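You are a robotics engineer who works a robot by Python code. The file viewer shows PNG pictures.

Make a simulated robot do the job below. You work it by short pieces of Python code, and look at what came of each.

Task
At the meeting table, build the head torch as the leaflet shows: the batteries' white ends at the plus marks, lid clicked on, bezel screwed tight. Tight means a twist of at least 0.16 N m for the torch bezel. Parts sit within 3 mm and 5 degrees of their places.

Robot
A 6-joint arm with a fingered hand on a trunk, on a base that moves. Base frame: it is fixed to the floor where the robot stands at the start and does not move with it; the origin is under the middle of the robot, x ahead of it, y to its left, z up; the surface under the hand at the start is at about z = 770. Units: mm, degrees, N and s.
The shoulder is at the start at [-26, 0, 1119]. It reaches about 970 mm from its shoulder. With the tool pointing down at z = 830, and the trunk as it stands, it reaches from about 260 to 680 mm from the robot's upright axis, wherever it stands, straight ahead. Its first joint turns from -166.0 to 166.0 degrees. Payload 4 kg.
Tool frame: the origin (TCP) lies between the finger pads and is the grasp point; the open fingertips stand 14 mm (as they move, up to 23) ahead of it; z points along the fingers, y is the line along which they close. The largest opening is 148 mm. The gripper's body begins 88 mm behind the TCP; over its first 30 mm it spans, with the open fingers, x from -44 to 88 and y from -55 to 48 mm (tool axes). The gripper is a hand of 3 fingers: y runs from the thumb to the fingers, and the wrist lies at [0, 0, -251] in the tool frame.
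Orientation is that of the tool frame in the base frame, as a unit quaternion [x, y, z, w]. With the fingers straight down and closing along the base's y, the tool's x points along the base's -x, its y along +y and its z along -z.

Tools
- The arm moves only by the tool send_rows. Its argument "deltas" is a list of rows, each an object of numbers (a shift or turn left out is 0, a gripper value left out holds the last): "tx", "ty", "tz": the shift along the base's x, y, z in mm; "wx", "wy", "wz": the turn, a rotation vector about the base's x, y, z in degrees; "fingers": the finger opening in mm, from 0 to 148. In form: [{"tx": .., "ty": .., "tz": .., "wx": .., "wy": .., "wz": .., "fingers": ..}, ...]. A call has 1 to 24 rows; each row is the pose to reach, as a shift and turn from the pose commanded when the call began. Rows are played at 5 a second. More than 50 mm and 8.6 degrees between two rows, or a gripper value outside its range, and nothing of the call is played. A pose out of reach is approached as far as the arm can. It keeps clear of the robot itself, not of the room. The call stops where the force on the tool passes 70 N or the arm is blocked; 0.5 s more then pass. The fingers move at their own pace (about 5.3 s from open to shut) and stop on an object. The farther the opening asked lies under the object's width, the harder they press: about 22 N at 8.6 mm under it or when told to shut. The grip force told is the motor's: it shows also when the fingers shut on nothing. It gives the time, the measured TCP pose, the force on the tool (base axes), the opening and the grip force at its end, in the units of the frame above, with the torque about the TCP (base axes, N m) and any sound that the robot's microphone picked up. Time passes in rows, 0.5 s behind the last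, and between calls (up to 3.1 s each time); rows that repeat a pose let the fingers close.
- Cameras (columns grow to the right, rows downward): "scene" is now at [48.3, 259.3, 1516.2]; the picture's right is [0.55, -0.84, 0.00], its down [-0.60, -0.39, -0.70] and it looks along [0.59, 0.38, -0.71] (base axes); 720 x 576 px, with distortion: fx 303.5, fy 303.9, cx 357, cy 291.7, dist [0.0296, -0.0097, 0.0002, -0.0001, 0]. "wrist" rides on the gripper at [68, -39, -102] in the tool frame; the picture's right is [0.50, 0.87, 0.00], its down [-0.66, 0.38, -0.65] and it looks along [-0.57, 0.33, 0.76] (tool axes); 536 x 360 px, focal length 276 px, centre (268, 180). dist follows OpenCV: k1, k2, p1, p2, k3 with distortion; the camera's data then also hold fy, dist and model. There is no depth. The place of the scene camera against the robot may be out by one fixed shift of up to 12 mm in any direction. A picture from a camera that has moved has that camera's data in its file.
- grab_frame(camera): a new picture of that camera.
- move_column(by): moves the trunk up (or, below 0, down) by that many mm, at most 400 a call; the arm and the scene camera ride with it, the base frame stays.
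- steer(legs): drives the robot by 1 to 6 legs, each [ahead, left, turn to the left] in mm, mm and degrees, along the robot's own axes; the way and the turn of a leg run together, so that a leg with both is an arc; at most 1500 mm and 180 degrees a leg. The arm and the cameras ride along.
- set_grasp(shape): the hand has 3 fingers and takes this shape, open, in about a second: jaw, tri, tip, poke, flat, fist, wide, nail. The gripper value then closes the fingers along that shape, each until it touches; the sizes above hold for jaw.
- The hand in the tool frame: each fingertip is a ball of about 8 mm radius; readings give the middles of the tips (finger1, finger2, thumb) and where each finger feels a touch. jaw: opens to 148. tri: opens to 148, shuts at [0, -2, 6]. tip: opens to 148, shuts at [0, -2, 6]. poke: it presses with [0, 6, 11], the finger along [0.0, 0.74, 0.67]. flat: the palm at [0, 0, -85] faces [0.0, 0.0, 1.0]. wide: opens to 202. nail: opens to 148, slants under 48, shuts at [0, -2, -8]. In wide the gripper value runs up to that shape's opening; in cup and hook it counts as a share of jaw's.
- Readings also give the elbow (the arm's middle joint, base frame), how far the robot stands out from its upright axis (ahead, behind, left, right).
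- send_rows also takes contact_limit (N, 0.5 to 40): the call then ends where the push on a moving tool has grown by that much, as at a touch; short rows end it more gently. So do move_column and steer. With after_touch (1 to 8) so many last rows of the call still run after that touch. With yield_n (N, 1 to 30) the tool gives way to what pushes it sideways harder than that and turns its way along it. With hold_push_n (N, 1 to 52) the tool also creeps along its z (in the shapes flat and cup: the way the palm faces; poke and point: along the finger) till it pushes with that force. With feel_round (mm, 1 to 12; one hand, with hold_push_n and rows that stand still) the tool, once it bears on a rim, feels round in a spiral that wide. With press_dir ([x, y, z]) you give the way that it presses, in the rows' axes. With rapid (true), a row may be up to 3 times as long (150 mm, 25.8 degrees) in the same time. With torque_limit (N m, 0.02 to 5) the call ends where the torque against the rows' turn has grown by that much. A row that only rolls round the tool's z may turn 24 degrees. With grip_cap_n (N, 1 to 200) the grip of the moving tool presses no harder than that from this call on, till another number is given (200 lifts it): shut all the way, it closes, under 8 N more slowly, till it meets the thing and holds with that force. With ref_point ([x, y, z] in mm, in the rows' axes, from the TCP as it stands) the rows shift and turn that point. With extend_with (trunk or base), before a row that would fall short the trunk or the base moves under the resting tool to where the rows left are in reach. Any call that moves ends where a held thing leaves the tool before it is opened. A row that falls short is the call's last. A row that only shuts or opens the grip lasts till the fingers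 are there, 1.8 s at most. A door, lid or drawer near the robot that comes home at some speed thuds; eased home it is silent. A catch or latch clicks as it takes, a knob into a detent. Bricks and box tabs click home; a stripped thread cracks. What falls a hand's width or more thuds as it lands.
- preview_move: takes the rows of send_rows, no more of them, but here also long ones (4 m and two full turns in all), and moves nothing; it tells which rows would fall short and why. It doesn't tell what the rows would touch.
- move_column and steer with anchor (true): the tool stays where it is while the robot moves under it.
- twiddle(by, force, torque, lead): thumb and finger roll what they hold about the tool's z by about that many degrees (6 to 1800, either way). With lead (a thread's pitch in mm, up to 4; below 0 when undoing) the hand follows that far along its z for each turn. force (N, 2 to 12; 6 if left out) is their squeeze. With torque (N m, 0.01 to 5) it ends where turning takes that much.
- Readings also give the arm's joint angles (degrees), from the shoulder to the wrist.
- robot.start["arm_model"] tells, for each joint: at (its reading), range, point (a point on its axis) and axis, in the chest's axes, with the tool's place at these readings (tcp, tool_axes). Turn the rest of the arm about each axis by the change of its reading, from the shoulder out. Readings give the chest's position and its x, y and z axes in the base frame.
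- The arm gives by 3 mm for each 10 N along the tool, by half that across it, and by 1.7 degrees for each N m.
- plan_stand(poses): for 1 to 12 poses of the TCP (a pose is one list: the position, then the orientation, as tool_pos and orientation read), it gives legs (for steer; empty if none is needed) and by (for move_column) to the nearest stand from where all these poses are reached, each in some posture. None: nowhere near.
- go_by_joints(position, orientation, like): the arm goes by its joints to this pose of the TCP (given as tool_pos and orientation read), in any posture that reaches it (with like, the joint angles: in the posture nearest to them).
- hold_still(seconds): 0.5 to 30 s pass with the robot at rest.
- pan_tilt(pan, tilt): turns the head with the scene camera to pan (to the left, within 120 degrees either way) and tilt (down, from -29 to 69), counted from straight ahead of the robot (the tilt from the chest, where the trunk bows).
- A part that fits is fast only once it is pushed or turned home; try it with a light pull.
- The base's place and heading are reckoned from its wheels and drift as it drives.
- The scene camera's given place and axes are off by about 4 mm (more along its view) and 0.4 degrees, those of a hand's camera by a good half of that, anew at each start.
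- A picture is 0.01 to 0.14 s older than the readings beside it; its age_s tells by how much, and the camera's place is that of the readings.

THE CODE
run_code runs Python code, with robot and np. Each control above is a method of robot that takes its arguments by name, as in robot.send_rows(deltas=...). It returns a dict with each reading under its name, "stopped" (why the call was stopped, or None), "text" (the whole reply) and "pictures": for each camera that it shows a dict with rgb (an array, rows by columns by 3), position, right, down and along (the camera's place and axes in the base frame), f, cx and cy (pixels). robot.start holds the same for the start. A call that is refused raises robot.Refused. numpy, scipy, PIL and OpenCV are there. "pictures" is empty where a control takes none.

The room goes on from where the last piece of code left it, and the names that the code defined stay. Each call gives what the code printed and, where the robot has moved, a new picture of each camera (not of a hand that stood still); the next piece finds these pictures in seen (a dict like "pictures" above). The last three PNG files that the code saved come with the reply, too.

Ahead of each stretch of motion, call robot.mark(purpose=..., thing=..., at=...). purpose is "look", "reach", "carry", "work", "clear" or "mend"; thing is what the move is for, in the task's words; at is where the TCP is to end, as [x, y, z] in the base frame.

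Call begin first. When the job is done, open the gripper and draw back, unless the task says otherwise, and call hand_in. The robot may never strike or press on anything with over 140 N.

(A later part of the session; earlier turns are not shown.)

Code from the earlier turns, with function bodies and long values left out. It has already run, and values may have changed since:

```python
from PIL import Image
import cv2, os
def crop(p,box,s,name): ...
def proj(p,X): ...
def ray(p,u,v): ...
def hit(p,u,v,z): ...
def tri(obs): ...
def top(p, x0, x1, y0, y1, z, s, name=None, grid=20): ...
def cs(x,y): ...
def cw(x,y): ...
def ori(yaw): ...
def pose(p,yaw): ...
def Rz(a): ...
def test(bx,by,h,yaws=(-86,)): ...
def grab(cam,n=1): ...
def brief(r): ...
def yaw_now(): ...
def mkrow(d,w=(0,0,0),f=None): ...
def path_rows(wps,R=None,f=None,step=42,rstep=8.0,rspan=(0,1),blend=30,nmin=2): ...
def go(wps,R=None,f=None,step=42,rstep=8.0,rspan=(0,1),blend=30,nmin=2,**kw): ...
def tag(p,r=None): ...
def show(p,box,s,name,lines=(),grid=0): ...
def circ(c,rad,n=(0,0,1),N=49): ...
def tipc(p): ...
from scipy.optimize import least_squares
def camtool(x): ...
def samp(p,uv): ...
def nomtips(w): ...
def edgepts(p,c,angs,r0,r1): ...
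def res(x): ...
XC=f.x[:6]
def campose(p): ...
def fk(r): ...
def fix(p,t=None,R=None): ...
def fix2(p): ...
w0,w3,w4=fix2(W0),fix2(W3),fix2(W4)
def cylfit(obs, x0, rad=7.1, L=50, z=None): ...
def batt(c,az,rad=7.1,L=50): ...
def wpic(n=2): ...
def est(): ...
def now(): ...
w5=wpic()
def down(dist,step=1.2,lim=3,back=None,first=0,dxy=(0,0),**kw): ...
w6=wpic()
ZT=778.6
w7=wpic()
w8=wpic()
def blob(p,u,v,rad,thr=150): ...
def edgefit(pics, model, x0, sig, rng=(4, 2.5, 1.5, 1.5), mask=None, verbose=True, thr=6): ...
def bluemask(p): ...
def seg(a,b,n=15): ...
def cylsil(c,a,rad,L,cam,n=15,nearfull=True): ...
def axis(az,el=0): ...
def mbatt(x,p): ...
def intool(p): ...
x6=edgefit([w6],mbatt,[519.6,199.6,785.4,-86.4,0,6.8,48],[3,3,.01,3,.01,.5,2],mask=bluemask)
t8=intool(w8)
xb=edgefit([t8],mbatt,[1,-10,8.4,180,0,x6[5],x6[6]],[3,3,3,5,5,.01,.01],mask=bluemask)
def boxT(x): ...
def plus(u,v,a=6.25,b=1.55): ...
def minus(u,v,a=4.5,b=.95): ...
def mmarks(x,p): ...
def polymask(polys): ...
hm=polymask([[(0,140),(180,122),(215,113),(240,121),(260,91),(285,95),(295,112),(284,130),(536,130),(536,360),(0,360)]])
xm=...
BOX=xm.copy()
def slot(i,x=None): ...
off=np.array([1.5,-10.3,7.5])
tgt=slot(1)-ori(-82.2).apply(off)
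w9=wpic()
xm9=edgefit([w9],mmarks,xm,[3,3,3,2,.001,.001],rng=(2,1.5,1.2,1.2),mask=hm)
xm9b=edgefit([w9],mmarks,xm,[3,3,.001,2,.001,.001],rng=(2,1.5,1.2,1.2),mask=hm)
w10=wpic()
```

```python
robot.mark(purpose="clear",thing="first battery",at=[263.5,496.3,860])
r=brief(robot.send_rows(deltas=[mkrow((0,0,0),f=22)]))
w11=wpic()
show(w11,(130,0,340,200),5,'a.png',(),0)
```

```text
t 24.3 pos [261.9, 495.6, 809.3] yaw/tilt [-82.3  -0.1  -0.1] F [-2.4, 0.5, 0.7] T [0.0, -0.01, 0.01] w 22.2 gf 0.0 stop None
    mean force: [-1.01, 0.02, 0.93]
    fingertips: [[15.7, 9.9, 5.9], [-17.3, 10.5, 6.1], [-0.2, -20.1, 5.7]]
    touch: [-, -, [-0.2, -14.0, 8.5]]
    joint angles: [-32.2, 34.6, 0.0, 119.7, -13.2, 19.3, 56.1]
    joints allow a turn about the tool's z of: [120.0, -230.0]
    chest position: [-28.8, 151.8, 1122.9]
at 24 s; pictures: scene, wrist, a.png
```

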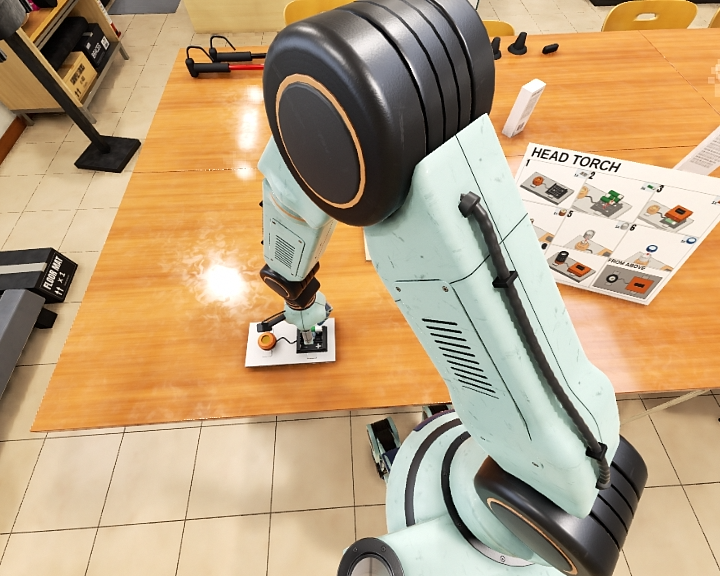

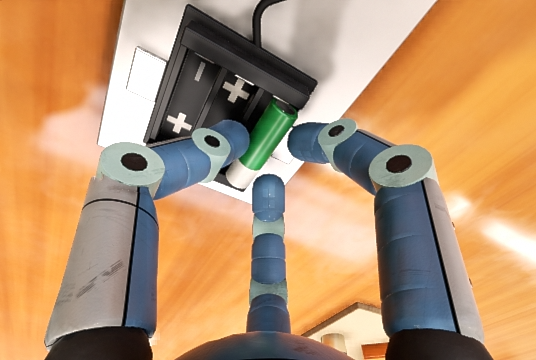

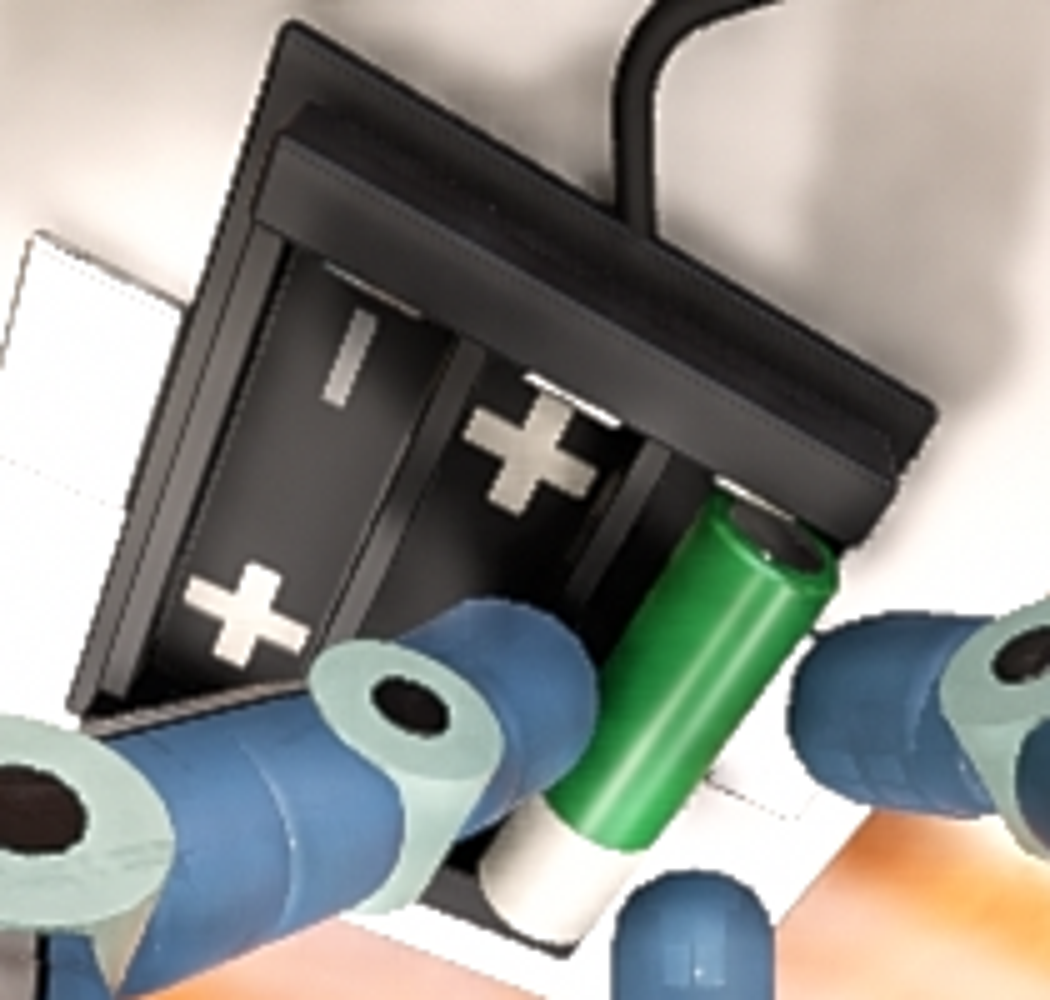

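```python
r=brief(robot.send_rows(deltas=[mkrow((0,0,0),f=30),mkrow((0,0,0),f=38),mkrow((0,0,3),f=38),mkrow((0,0,12),f=38)]))
w12=wpic()
xm12=edgefit([w12],mmarks,xm9b,[3,3,3,2,.001,.001],rng=(2,1.5,1.2,1.2),mask=hm)
c=slot(1,xm12)+[0,0,6.8]
xx=edgefit([w12],mbatt,[*c,-82.1,0,6.8,47.4],[3,3,3,3,3,.01,.01],mask=bluemask); print('slot',c)
show(w12,(130,0,340,200),5,'a.png',mbatt(np.array([*c,-82.1,0,6.8,47.4]),w12),0)
xb2=edgefit([w7,w4],mbatt,[596,240,785.4,190,0,6.8,47.4],[5,5,.01,5,.01,.01,.01],rng=(6,4,2.5,1.5),mask=bluemask)
xb3=edgefit([w7,w4,w6],mbatt,[614,145,785.4,18,0,6.8,47.4],[5,5,.01,5,.01,.01,.01],rng=(6,4,2.5,1.5),mask=bluemask)
show(w7,(280,120,500,310),5,'b.png',mbatt(xb2,w7)+mbatt(xb3,w7),10)
show(w4,(280,70,450,240),6,'c.png',mbatt(xb2,w4)+mbatt(xb3,w4),10)
```

```text
t 26.0 pos [262.8, 496.5, 821.8] yaw/tilt [-82.3   0.3   0.1] F [-0.3, -0.2, 0.2] T [0.02, 0.0, -0.02] w 39.0 gf 0.0 stop None
    fingertips: [[23.1, 14.0, 5.8], [-22.9, 13.5, 5.9], [0.2, -27.1, 4.4]]
    joint angles: [-32.1, 32.9, 0.0, 119.7, -11.2, 21.1, 53.9]
    joints allow a turn about the tool's z of: [120.0, -220.0]
    chest position: [-28.6, 151.6, 1123.0]
fit [234.74 493.82 788.63   7.96  17.66  14.89] n 60 rms 0.27
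fit [251.87 496.93 799.62 -79.16  -7.83   6.8   47.4 ] n 49 rms 0.47
slot [252.23478087 496.26392842 795.42691667]
fit [594.47 240.04 785.4  192.44  -0.     6.8   47.4 ] n 108 rms 0.43
fit [611.43 146.62 785.4   20.55   0.     6.8   47.4 ] n 160 rms 0.45
at 26 s; pictures: scene, wrist, a.png, b.png, c.png
```

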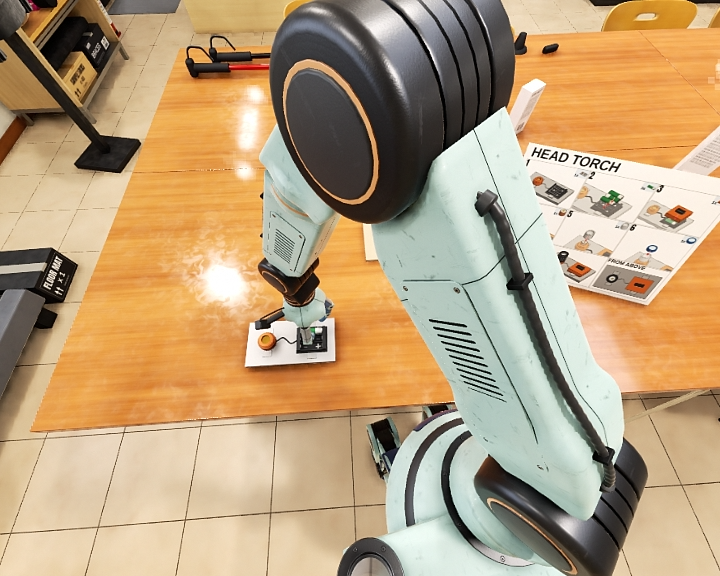

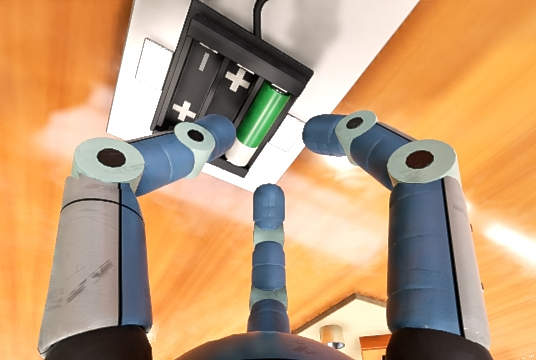

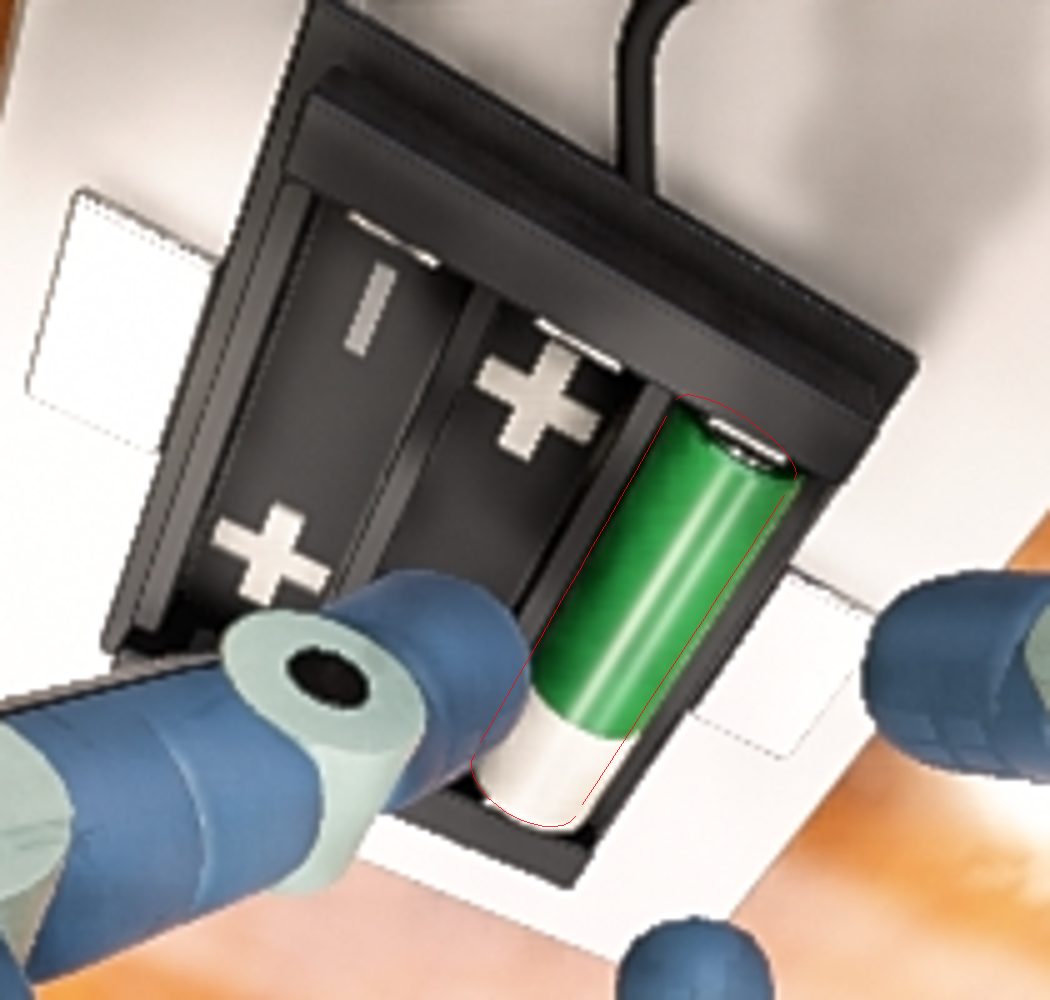

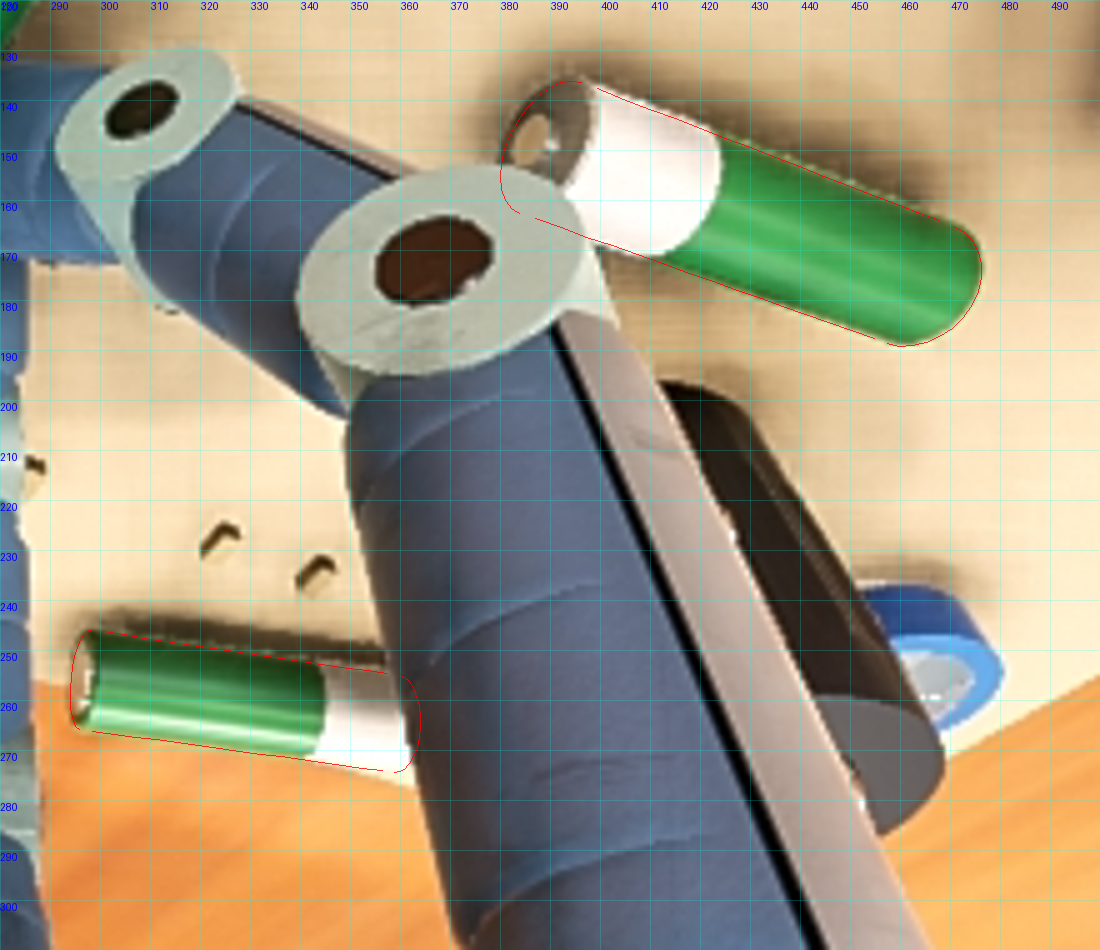

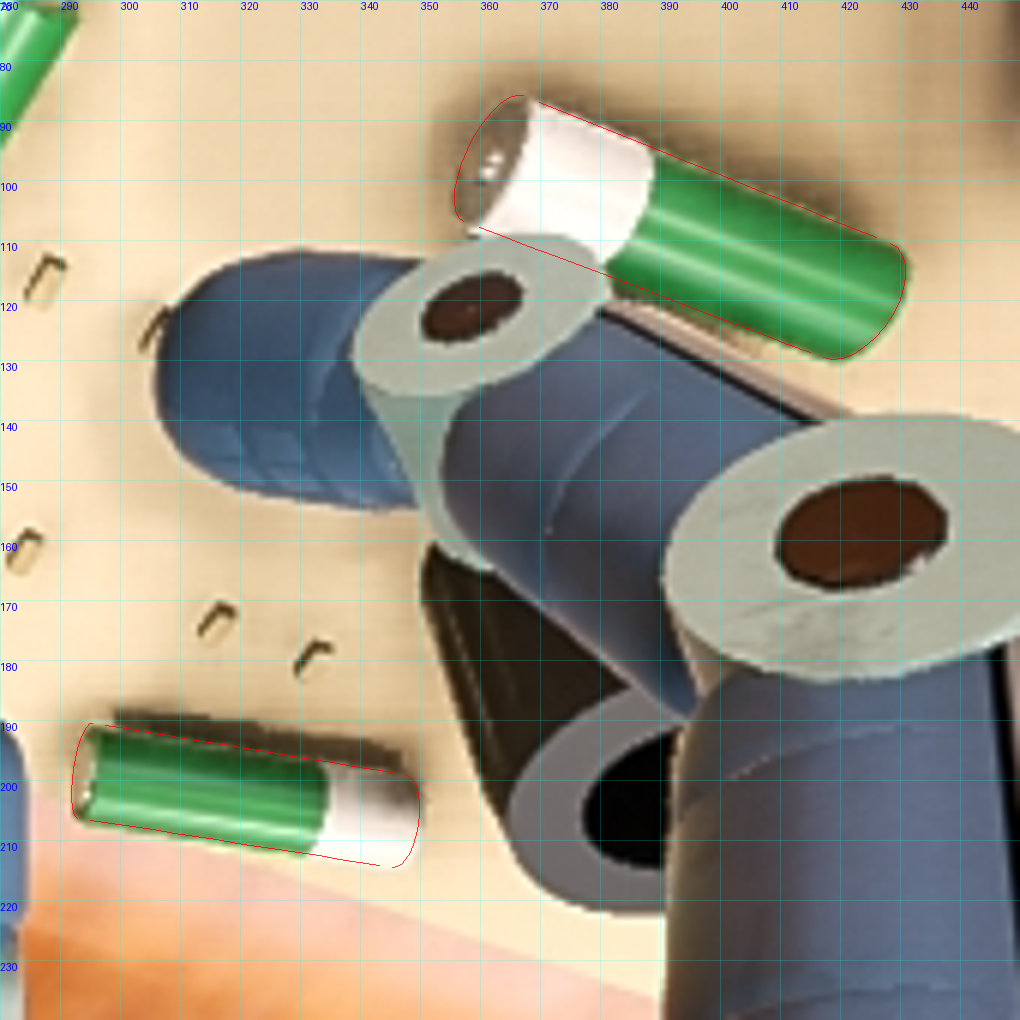

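```python
def mcyl(x,p): # x,y,zbottom,h,rad
    return cylsil([x[0],x[1],x[2]+x[3]/2],[0,0,1.],x[4],x[3],p['position'])
def handmask(p):
    if p is w4: return polymask([[(300,105),(385,105),(465,135),(480,360),(388,360),(388,188),(345,160),(300,155)]])(p)
    if p is w7: return polymask([[(260,125),(330,125),(400,160),(480,335),(375,360),(340,205),(260,180)]])(p)
    if p is w6 or p is w5: return polymask([[(297,108),(380,108),(460,140),(485,360),(383,360),(383,195),(345,165),(297,158)]])(p)
    return bluemask(p)
xz=edgefit([w4,w7,w6],mcyl,[626,198,ZT,45,21],[5,5,.01,5,3],rng=(7,4,2.5,1.5),mask=handmask)
xl=edgefit([w7],mcyl,[688,199,ZT,10,14.5],[8,8,.01,5,3],rng=(7,4,2.5,1.5),mask=handmask)
xd=edgefit([w4],mcyl,[690,274,ZT,16,9],[8,8,.01,5,3],rng=(7,4,2.5,1.5),mask=handmask)
a=show(w7,(380,170,500,300),4,None,mcyl(xz,w7)+mcyl(xl,w7)); b=show(w4,(330,110,536,240),4,None,mcyl(xz,w4)+mcyl(xd,w4))
def cat(ims,name):
    o=Image.new('RGB',(sum(i.width for i in ims),max(i.height for i in ims))); x=0
    for i in ims: o.paste(i,(x,0)); x+=i.width
    o.save(name)
cat([a,b],'a.png')
show(w0,(170,130,320,250),7,'b.png',mcyl(xz,w0)+mcyl(xl,w0)+mcyl(xd,w0)+mbatt(xb2,w0)+mbatt(xb3,w0))
# finger joints (thumb, side face) for several openings
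ct=camtool(XC)
for nm,uvs in (('42',((191.3,133.3),(108,157))),('38',((195.5,135),(113,158))),('th22.5',((204.3,139),(122,159))),('th20',((212,140.5),(132,161))),('148',((73,83),(60,154.5)))):
    o=[]
    for uv,x in zip(uvs,(8.5,9.5)):
        d=ray(ct,*uv); o.append((ct['position']+d*(x-ct['position'][0])/d[0]).round(1))
    print(nm,o)
for uv,x in (((536-308,142),8.5),((536-366.5,172),9.5)):
    d=ray(ct,*uv); print('shut',(ct['position']+d*(x-ct['position'][0])/d[0]).round(1))
print('lid corner bottom',hit(w4,450.5,94.5,ZT),hit(w4,457,0,ZT))
```

```text
fit [624.62 199.92 778.6   42.65  20.65] n 71 rms 0.39
fit [683.34 198.84 778.6    8.33  15.32] n 36 rms 0.26
fit [690.82 277.03 778.6   13.47   9.7 ] n 42 rms 0.18
42 [array([  8.5, -38.2, -14.5]), array([  9.5, -56. , -42.9])]
38 [array([  8.5, -36.6, -14.3]), array([  9.5, -54.9, -42.5])]
th22.5 [array([  8.5, -33.1, -14.3]), array([  9.5, -52.8, -41.6])]
th20 [array([  8.5, -30.2, -13.1]), array([  9.5, -50.4, -40.9])]
148 [array([  8.5, -77.6, -16.3]), array([  9.5, -65.1, -48.1])]
shut [  8.5 -23.9  -9.3]
shut [  9.5 -39.9 -39.4]
lid corner bottom [622.57564519 266.29723049 778.6       ] [577.97439674 299.88300135 778.6       ]
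at 26 s; pictures: a.png, b.png
```

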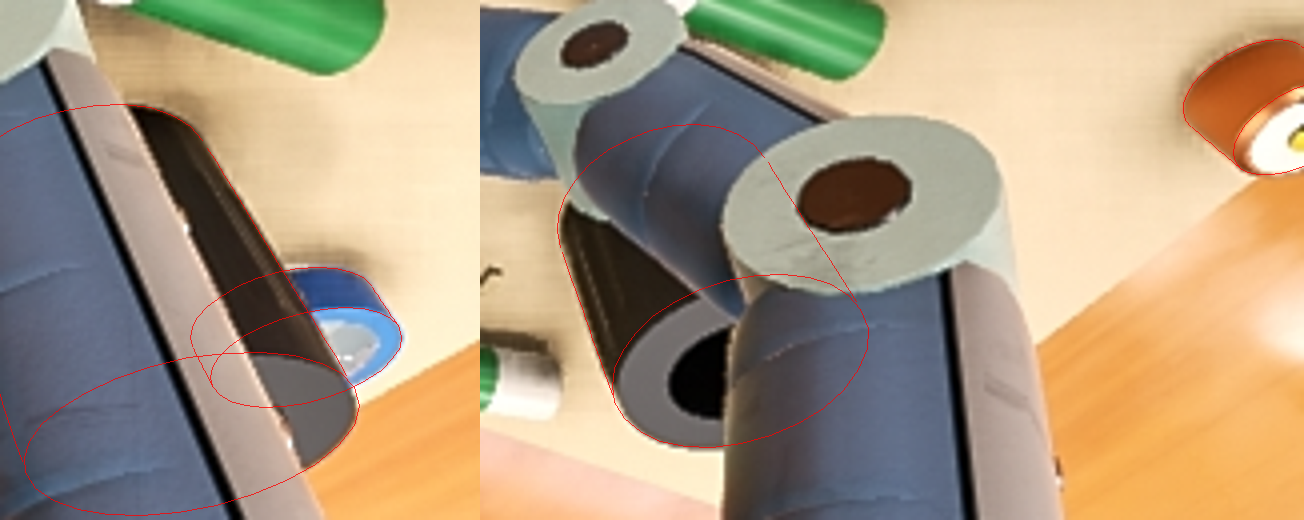

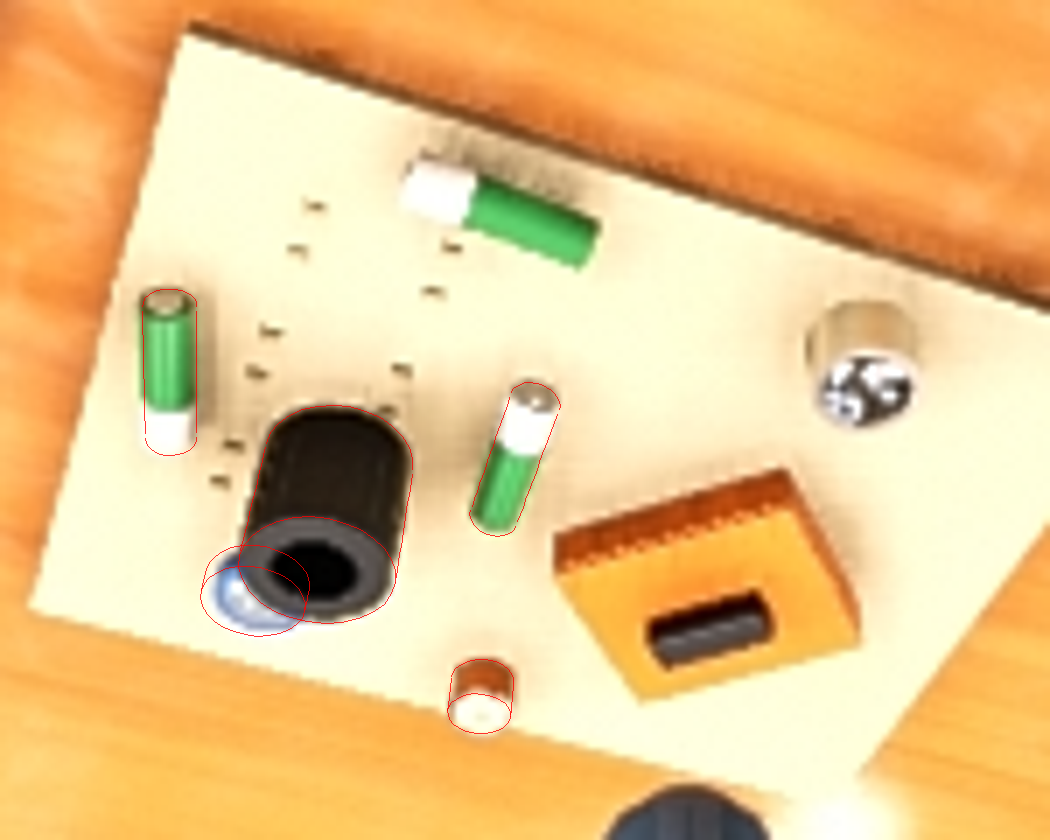

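```python
FR=[6.5,20,22.5,27.2,29.4,82.3]
J1=np.array([(23.9,-9.3),(30.2,-13.1),(33.1,-14.3),(36.6,-14.3),(38.2,-14.5),(77.6,-16.3)]); J2=np.array([(39.9,-39.4),(50.4,-40.9),(52.8,-41.6),(54.9,-42.5),(56,-42.9),(65.1,-48.1)])
def fingerpts(w):
    rr=w/2+8.2; a=np.array([rr,5.9]); b=np.array([np.interp(rr,FR,J1[:,k]) for k in (0,1)]); c=np.array([np.interp(rr,FR,J2[:,k]) for k in (0,1)])
    L=np.vstack([np.linspace(a,b,6),np.linspace(b,c,8)[1:]]); rad=np.r_[8.5,8.5,8.5,8.5,9.3,10,9.3,8.8,8.8,8.8,9,10.5,12]
    return [np.c_[L[:,0]*dx,L[:,0]*dy,L[:,1]] for dx,dy in ((.866,.5),(-.866,.5),(0,-1))],rad
def sd_cyl(P_,x):
    a=np.hypot(P_[:,0]-x[0],P_[:,1]-x[1])-x[4]; b=P_[:,2]-(x[2]+x[3]); return np.hypot(np.maximum(a,0),np.maximum(b,0))+np.minimum(np.maximum(a,b),0)
def sd_box(P_,c,az,hx,hy,zt):
    q=Rz(-az).apply(P_-[c[0],c[1],0]); d=np.c_[abs(q[:,0])-hx,abs(q[:,1])-hy,q[:,2]-zt]; return np.linalg.norm(np.maximum(d,0),axis=1)+np.minimum(d.max(1),0)
def sd_bat(P_,x):
    a=axis(x[3]); d=P_-x[:3]; h=d@a; u=np.linalg.norm(d-h[:,None]*a,axis=1)-6.9; v=abs(h)-24; return np.hypot(np.maximum(u,0),np.maximum(v,0))+np.minimum(np.maximum(u,v),0)
lidc=np.array([622.6,266.3])+37*np.array([-.799,.602])+33*np.array([.602,.799])
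def clear(t,R,w,obs):
    F,rad=fingerpts(w); Pw=t+R.apply(np.vstack(F)); rad=np.tile(rad,3); return [float((o(Pw)-rad).min()) for o in obs]
obs=[lambda P_:sd_cyl(P_,xz),lambda P_:sd_box(P_,lidc,-37,37,33,ZT+17),lambda P_:sd_bat(P_,xb2)]
for al_ in (0,3,5,7,9):
  for base in (12.4,-167.6):
    best=None
    for dy in (-9,-6,-3,0,3,6,9):
      for oy in (3,4,5,6,7,8):
        for w in (32,36,40):
            R=ori(base+dy); t=xb2[:3]+axis(192.4)*al_+R.apply([0,oy,0]); t[2]=794
            c=clear(t,R,w,obs)
            if best is None or min(c)>best[0]: best=(round(min(c),1),dy,oy,w,np.round(c,1),t.round(1))
    print(al_,base,best)
for uv in ((291,166),(315,176),(358,193),(323.5,228),(343,234)): print('peg',hit(w6,*uv,ZT+1.5).round(1))
```

```text
0 12.4 (-1.5, -9, 5, 32, array([-1.4, -1.3, -1.5]), array([594.2, 245. , 794. ]))
0 -167.6 (0.4, 9, 5, 40, array([ 0.4, 14.3,  0.5]), array([596.3, 235.4, 794. ]))
3 12.4 (-0.3, -6, 6, 32, array([-0.3, -0.3,  0.6]), array([590.9, 245.4, 794. ]))
3 -167.6 (-0.9, 9, 5, 40, array([-0.9, 16.4, -0.1]), array([593.4, 234.7, 794. ]))
5 12.4 (0.6, -6, 6, 32, array([1.6, 1. , 0.6]), array([588.9, 244.9, 794. ]))
5 -167.6 (-1.1, 9, 4, 40, array([-0.7, 17.4, -1.1]), array([591. , 235.2, 794. ]))
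7 12.4 (1.6, -6, 7, 32, array([3.6, 1.7, 1.6]), array([586.9, 245.5, 794. ]))
7 -167.6 (-1.3, 9, 4, 40, array([-1.3, 18.8, -1.1]), array([589.1, 234.8, 794. ]))
9 12.4 (2.1, -3, 6, 36, array([3.3, 2.1, 2.7]), array([584.7, 244. , 794. ]))
9 -167.6 (-1.8, 9, 4, 40, array([-1.8, 20.1, -1.1]), array([587.1, 234.4, 794. ]))
peg [540.5 196.2 780.1]
peg [555.8 198.  780.1]
peg [585.  202.  780.1]
peg [589.4 166.8 780.1]
peg [604.5 169.3 780.1]
at 26 s; pictures: none, as the robot has not moved
```

```python
robot.mark(purpose="reach",thing="second battery",at=[585.5,244.6,794])
p0,_=now()
r=go([(p0[0],p0[1],865),(585.5,244.6,870),(585.5,244.6,832)],R=8,f=35,step=45,blend=45,rspan=(.03,.92))
w13=wpic()
xb2n=edgefit([w13],mbatt,xb2,[5,5,.01,5,.01,.01,.01],mask=bluemask)
xzn=edgefit([w13],mcyl,xz,[5,5,.01,.5,.3],mask=bluemask)
show(w13,(130,20,400,280),4,'a.png',mbatt(xb2n,w13)+mcyl(xzn,w13),10)
print(w13['ct'])
```

```text
t 30.2 pos [586.3, 243.9, 831.4] yaw/tilt [7.9 0.3 0.3] F [0.0, 0.4, -0.1] T [0.01, 0.01, 0.0] w 33.4 gf 0.2 stop None
    fingertips: [[21.7, 12.1, 6.2], [-20.8, 12.2, 6.2], [-0.3, -25.6, 6.1]]
    joint angles: [11.6, 46.5, 0.0, 82.1, 2.8, 43.8, -92.1]
    joints allow a turn about the tool's z of: [260.0, -80.0]
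    chest position: [-28.6, 151.8, 1123.0]
fit [593.91 239.99 785.4  192.25  -0.     6.8   47.4 ] n 48 rms 0.35
fit [625.11 199.84 778.6   43.24  20.74] n 49 rms 0.49
[585.90413755 243.95727139 831.29691813]
at 30 s; pictures: scene, wrist, a.png
```

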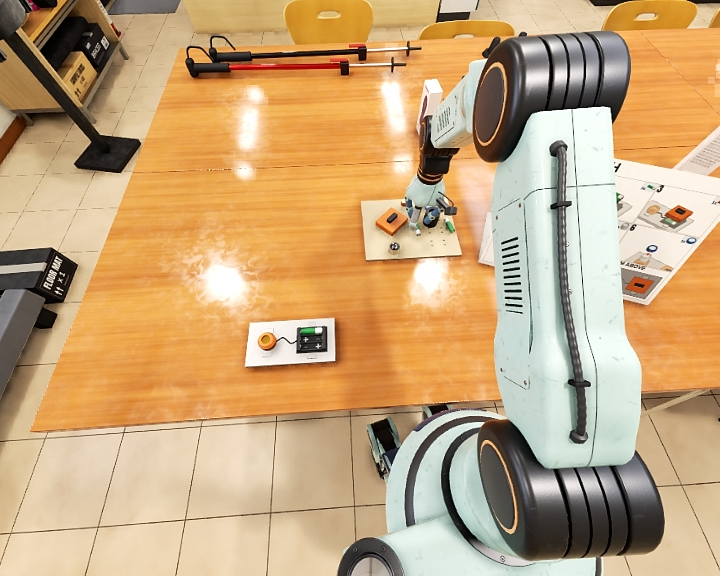

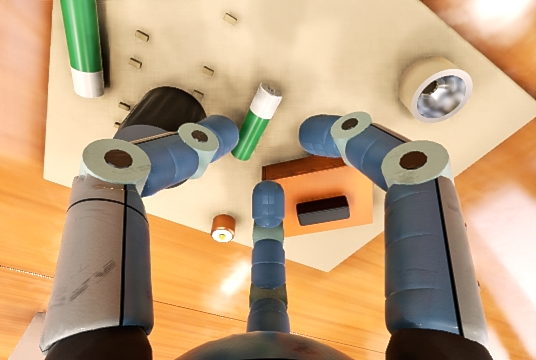

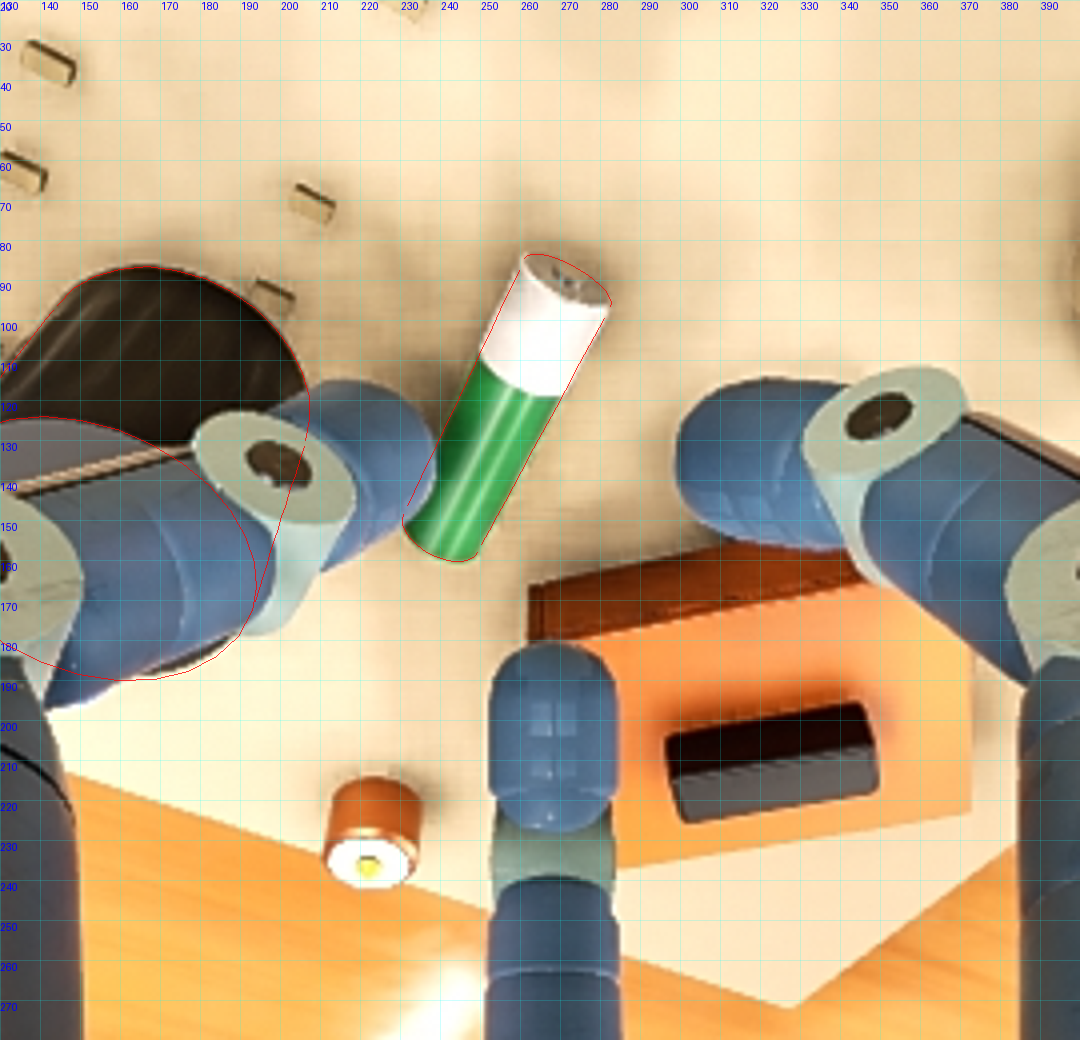

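```python
print('lid edge',hit(w13,262,166.3,ZT),hit(w13,312,156,ZT))
xb2=xb2n
tgt=np.array([585.0,244.3,794.3]); print(clear(tgt,ori(8),34,obs))
r=go([(tgt[0],tgt[1],812)],R=8,step=12)
r=down(now()[0][2]-794.3,step=2,first=12,lim=3)
if r['stopped'] is None:
    r=brief(robot.send_rows(deltas=[mkrow((0,0,0),f=8),mkrow((0,0,0),f=8)],grip_cap_n=10))
w14=wpic(); t14=intool(w14)
xb=edgefit([t14],mbatt,[-8,-9,8.4,180,0,6.8,47.4],[3,3,3,5,5,.01,.01],rng=(7,4,2.5,1.5),mask=bluemask)
show(t14,(160,60,380,240),5,'a.png',mbatt(xb,t14))
```

```text
lid edge [621.29044942 266.14949032 778.6       ] [592.68125904 288.19462572 778.6       ]
[4.198311441536202, 2.7564756438213216, 1.9104856909006909]
t 31.0 pos [585.4, 246.6, 812.6] yaw/tilt [ 7.9  0.1 -0.2] F [0.0, 0.4, 0.6] T [0.02, 0.02, 0.02] w 33.4 gf 0.1 stop None
    fingertips: [[21.7, 12.1, 6.2], [-20.8, 12.2, 6.2], [-0.3, -25.6, 6.1]]
    joint angles: [11.1, 48.5, 0.0, 81.8, 2.1, 42.1, -91.1]
    joints allow a turn about the tool's z of: [260.0, -80.0]
    chest position: [-28.5, 151.8, 1123.0]
t 32.5 pos [584.5, 245.3, 796.4] yaw/tilt [ 7.9 -0.  -0.1] F [-0.4, -0.4, 3.1] T [0.05, -0.07, 0.0] w 34.0 gf 0.0 stop None
    fingertips: [[21.7, 12.1, 6.2], [-22.0, 11.6, 5.3], [-0.3, -25.6, 6.1]]
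    touch: [-, [-37.0, 22.6, -0.4], -]
    joint angles: [11.1, 50.1, 0.0, 81.7, 2.2, 40.5, -91.3]
    joints allow a turn about the tool's z of: [260.0, -80.0]
    chest position: [-28.8, 151.7, 1123.0]
t 33.7 pos [584.2, 245.5, 795.9] yaw/tilt [ 7.9  0.1 -0.1] F [-0.4, 0.6, 1.1] T [0.0, 0.0, 0.01] w 13.6 gf 10.2 stop None
    mean force: [-0.09, -0.34, 1.44]
    fingertips: [[5.5, 7.7, 3.1], [-6.8, 7.8, 2.6], [-0.1, -15.6, 5.7]]
    touch: [[5.4, 4.2, 6.9], [-4.7, 3.7, 7.1], [0.4, -10.9, 7.3]]
    joint angles: [11.1, 50.2, 0.0, 81.5, 2.1, 40.6, -91.2]
    joints allow a turn about the tool's z of: [260.0, -80.0]
    chest position: [-28.6, 151.8, 1123.0]
fit [ -9.13  -9.94   9.24 179.94   4.2    6.8   47.4 ] n 37 rms 0.44
at 34 s; pictures: scene, wrist, a.png
```

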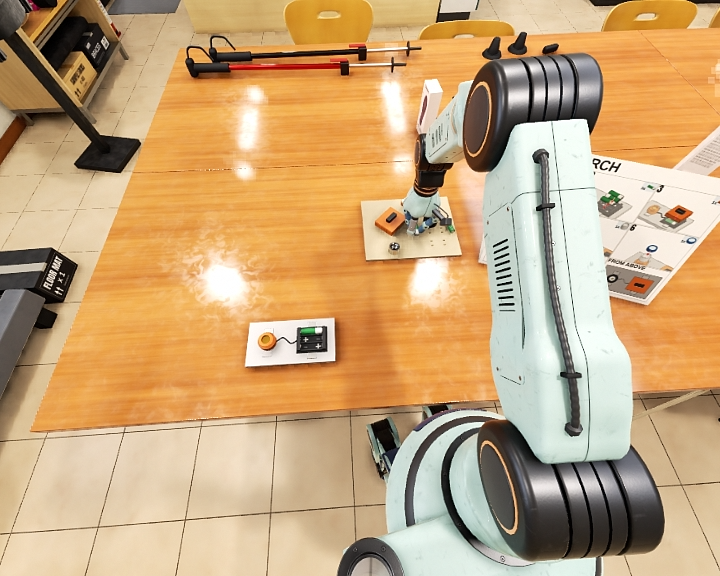

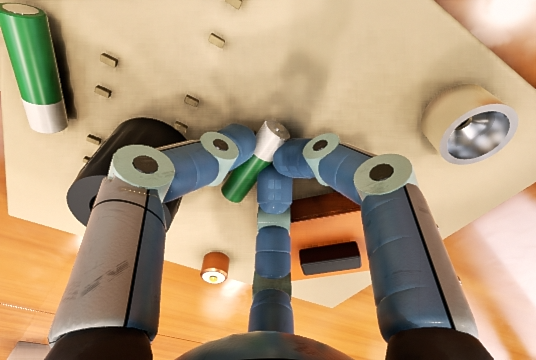

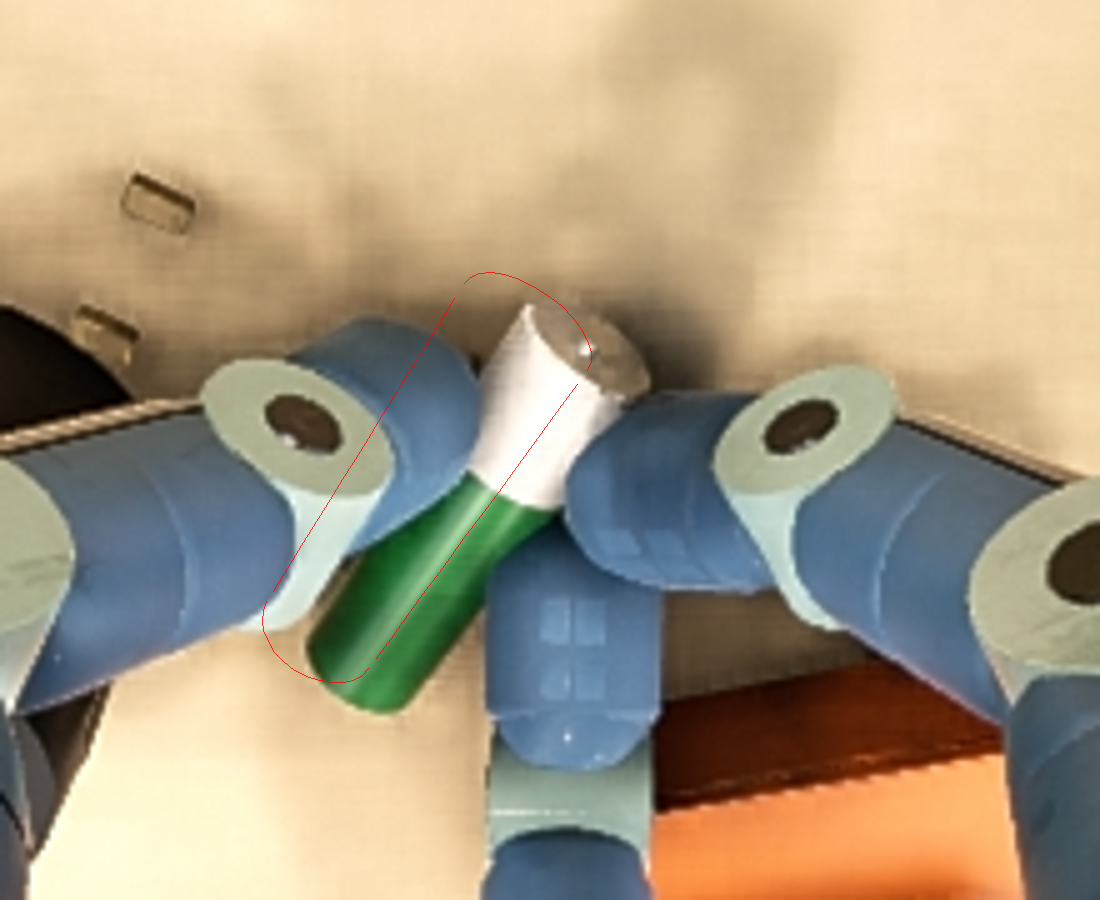

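```python
xb=edgefit([t14],mbatt,[-9,-4,10,180,0,6.8,47.4],[3,3,3,5,5,.01,.01],mask=bluemask)
robot.mark(purpose="carry",thing="second battery",at=[214,483,809])
r=brief(robot.send_rows(deltas=[mkrow((0,0,3)),mkrow((0,0,8))]))
w15=wpic(); t15=intool(w15)
xb_=edgefit([t15],mbatt,xb,[3,3,3,5,5,.01,.01],mask=bluemask)
cat([show(t14,(200,100,320,220),5,None,mbatt(xb,t14)),show(t15,(200,100,320,220),5,None,mbatt(xb,t15))],'a.png')
```

```text
fit [-8.9800e+00 -3.9000e+00  8.7300e+00  1.8096e+02 -1.0000e-02  6.8000e+00
  4.7400e+01] n 41 rms 0.24
t 34.5 pos [583.9, 244.1, 803.3] yaw/tilt [ 7.9  0.1 -0.1] F [0.5, -0.8, -0.7] T [0.0, 0.03, 0.0] w 13.6 gf 9.7 stop None
    fingertips: [[5.5, 7.7, 3.1], [-6.8, 7.8, 2.6], [-0.1, -15.6, 5.7]]
    touch: [[4.4, 3.9, 6.5], [-5.6, 4.6, 6.8], [-0.5, -11.6, 8.8]]
    joint angles: [11.2, 49.3, 0.0, 81.8, 2.1, 41.2, -91.2]
    joints allow a turn about the tool's z of: [260.0, -80.0]
    chest position: [-28.6, 151.8, 1123.0]
fit [ -8.79  -4.01   8.88 180.55   0.52   6.8   47.4 ] n 41 rms 0.16
at 34 s; pictures: scene, wrist, a.png
```

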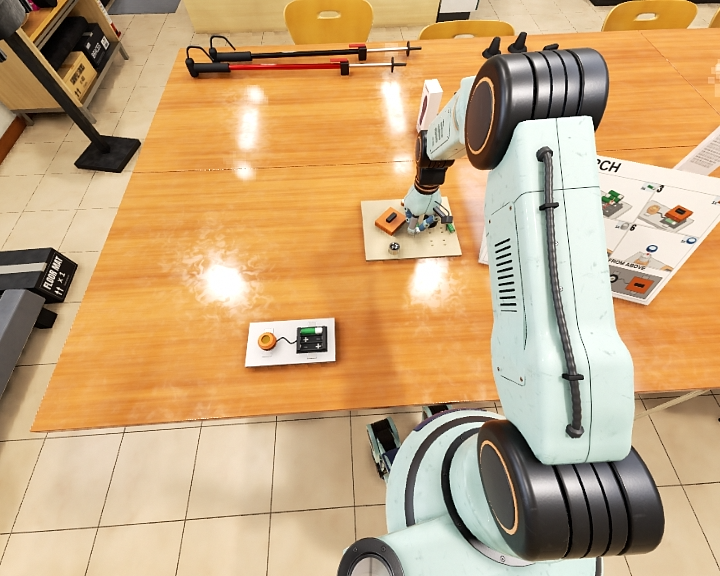

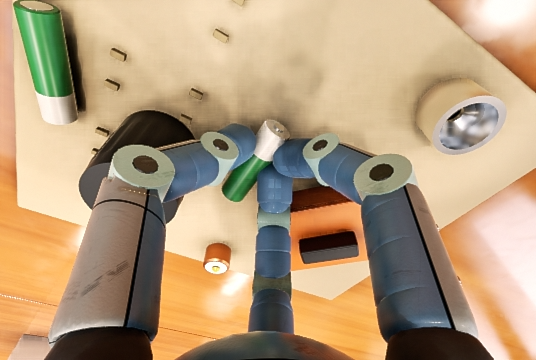

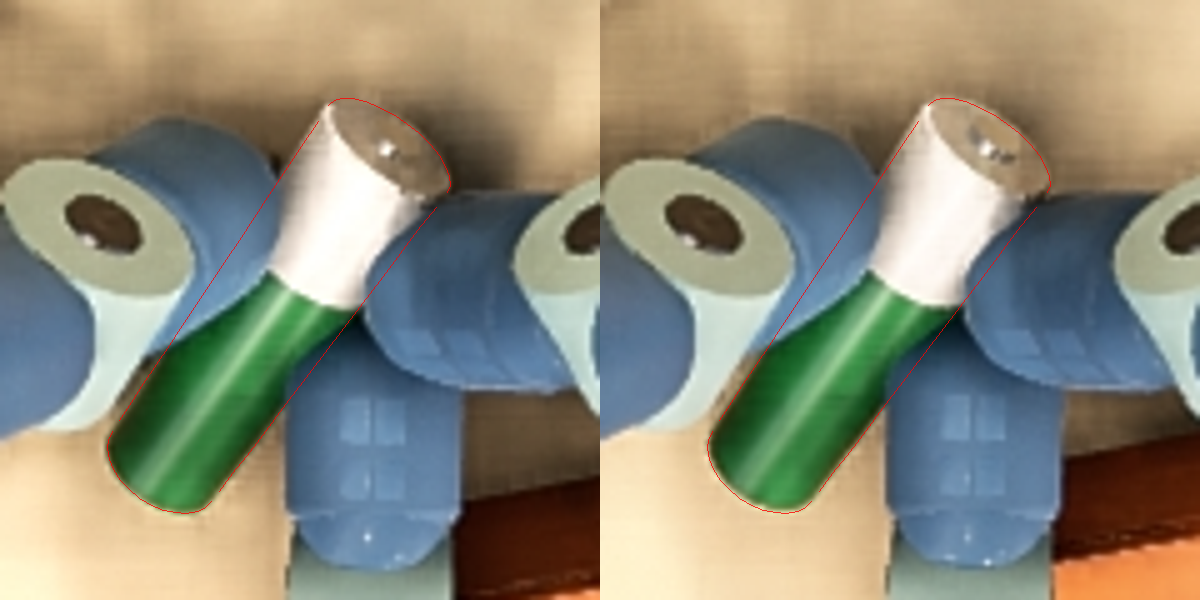

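```python
BOX=np.array([235.1,494.3,788.4,7.93,17.66,14.89])
off=np.array([-8.6,-3.8,9.3]); yw=97.3
tgt=slot(-1)-ori(yw).apply(off); print(tgt)
p0,_=now()
r=go([(p0[0]-2,p0[1],868),(tgt[0],tgt[1],865),(tgt[0],tgt[1],821)],R=yw,step=42,blend=40,rspan=(.08,.93))
w16=wpic(); t16=intool(w16)
xb=edgefit([t16],mbatt,xb_,[3,3,3,5,5,.01,.01],mask=bluemask)
hm2=polymask([[(0,140),(195,127),(230,119),(262,118),(280,118),(295,135),(340,128),(536,140),(536,360),(0,360)]])
xm16=edgefit([w16],mmarks,BOX,[3,3,1,2,.001,.001],rng=(3,2,1.5,1.2),mask=hm2,thr=60)
print(w16['ct'],'battery',w16['ct']+w16['cR'].apply(off),'slot',slot(-1,xm16))
show(w16,(140,20,350,210),6,'a.png',mmarks(xm16,w16),10)
```

```text
[214.93243295 482.85043293 797.7       ]
t 38.6 pos [215.2, 483.5, 821.1] yaw/tilt [97.5  0.1  0.1] F [-0.4, 0.3, 0.1] T [0.0, 0.01, -0.03] w 13.6 gf 9.7 stop None
    fingertips: [[5.5, 7.7, 3.1], [-6.8, 7.8, 2.6], [-0.1, -15.6, 5.7]]
    touch: [[4.0, 3.6, 6.8], [-5.3, 4.6, 7.1], [0.3, -11.1, 8.2]]
    joint angles: [-36.5, 30.8, 0.0, 127.0, -16.6, 16.4, -115.8]
    joints allow a turn about the tool's z of: [290.0, -60.0]
    chest position: [-28.5, 151.9, 1123.0]
fit [ -8.46  -4.15   8.5  180.34   1.39   6.8   47.4 ] n 38 rms 0.24
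fit [235.05 493.68 788.37   8.77  17.66  14.89] n 25 rms 0.19
[215.41181398 484.25635363 819.56062207] battery [218.05297358 493.28069136 810.26139605] slot [217.59790334 490.98317196 788.37241618]
at 39 s; pictures: scene, wrist, a.png
```

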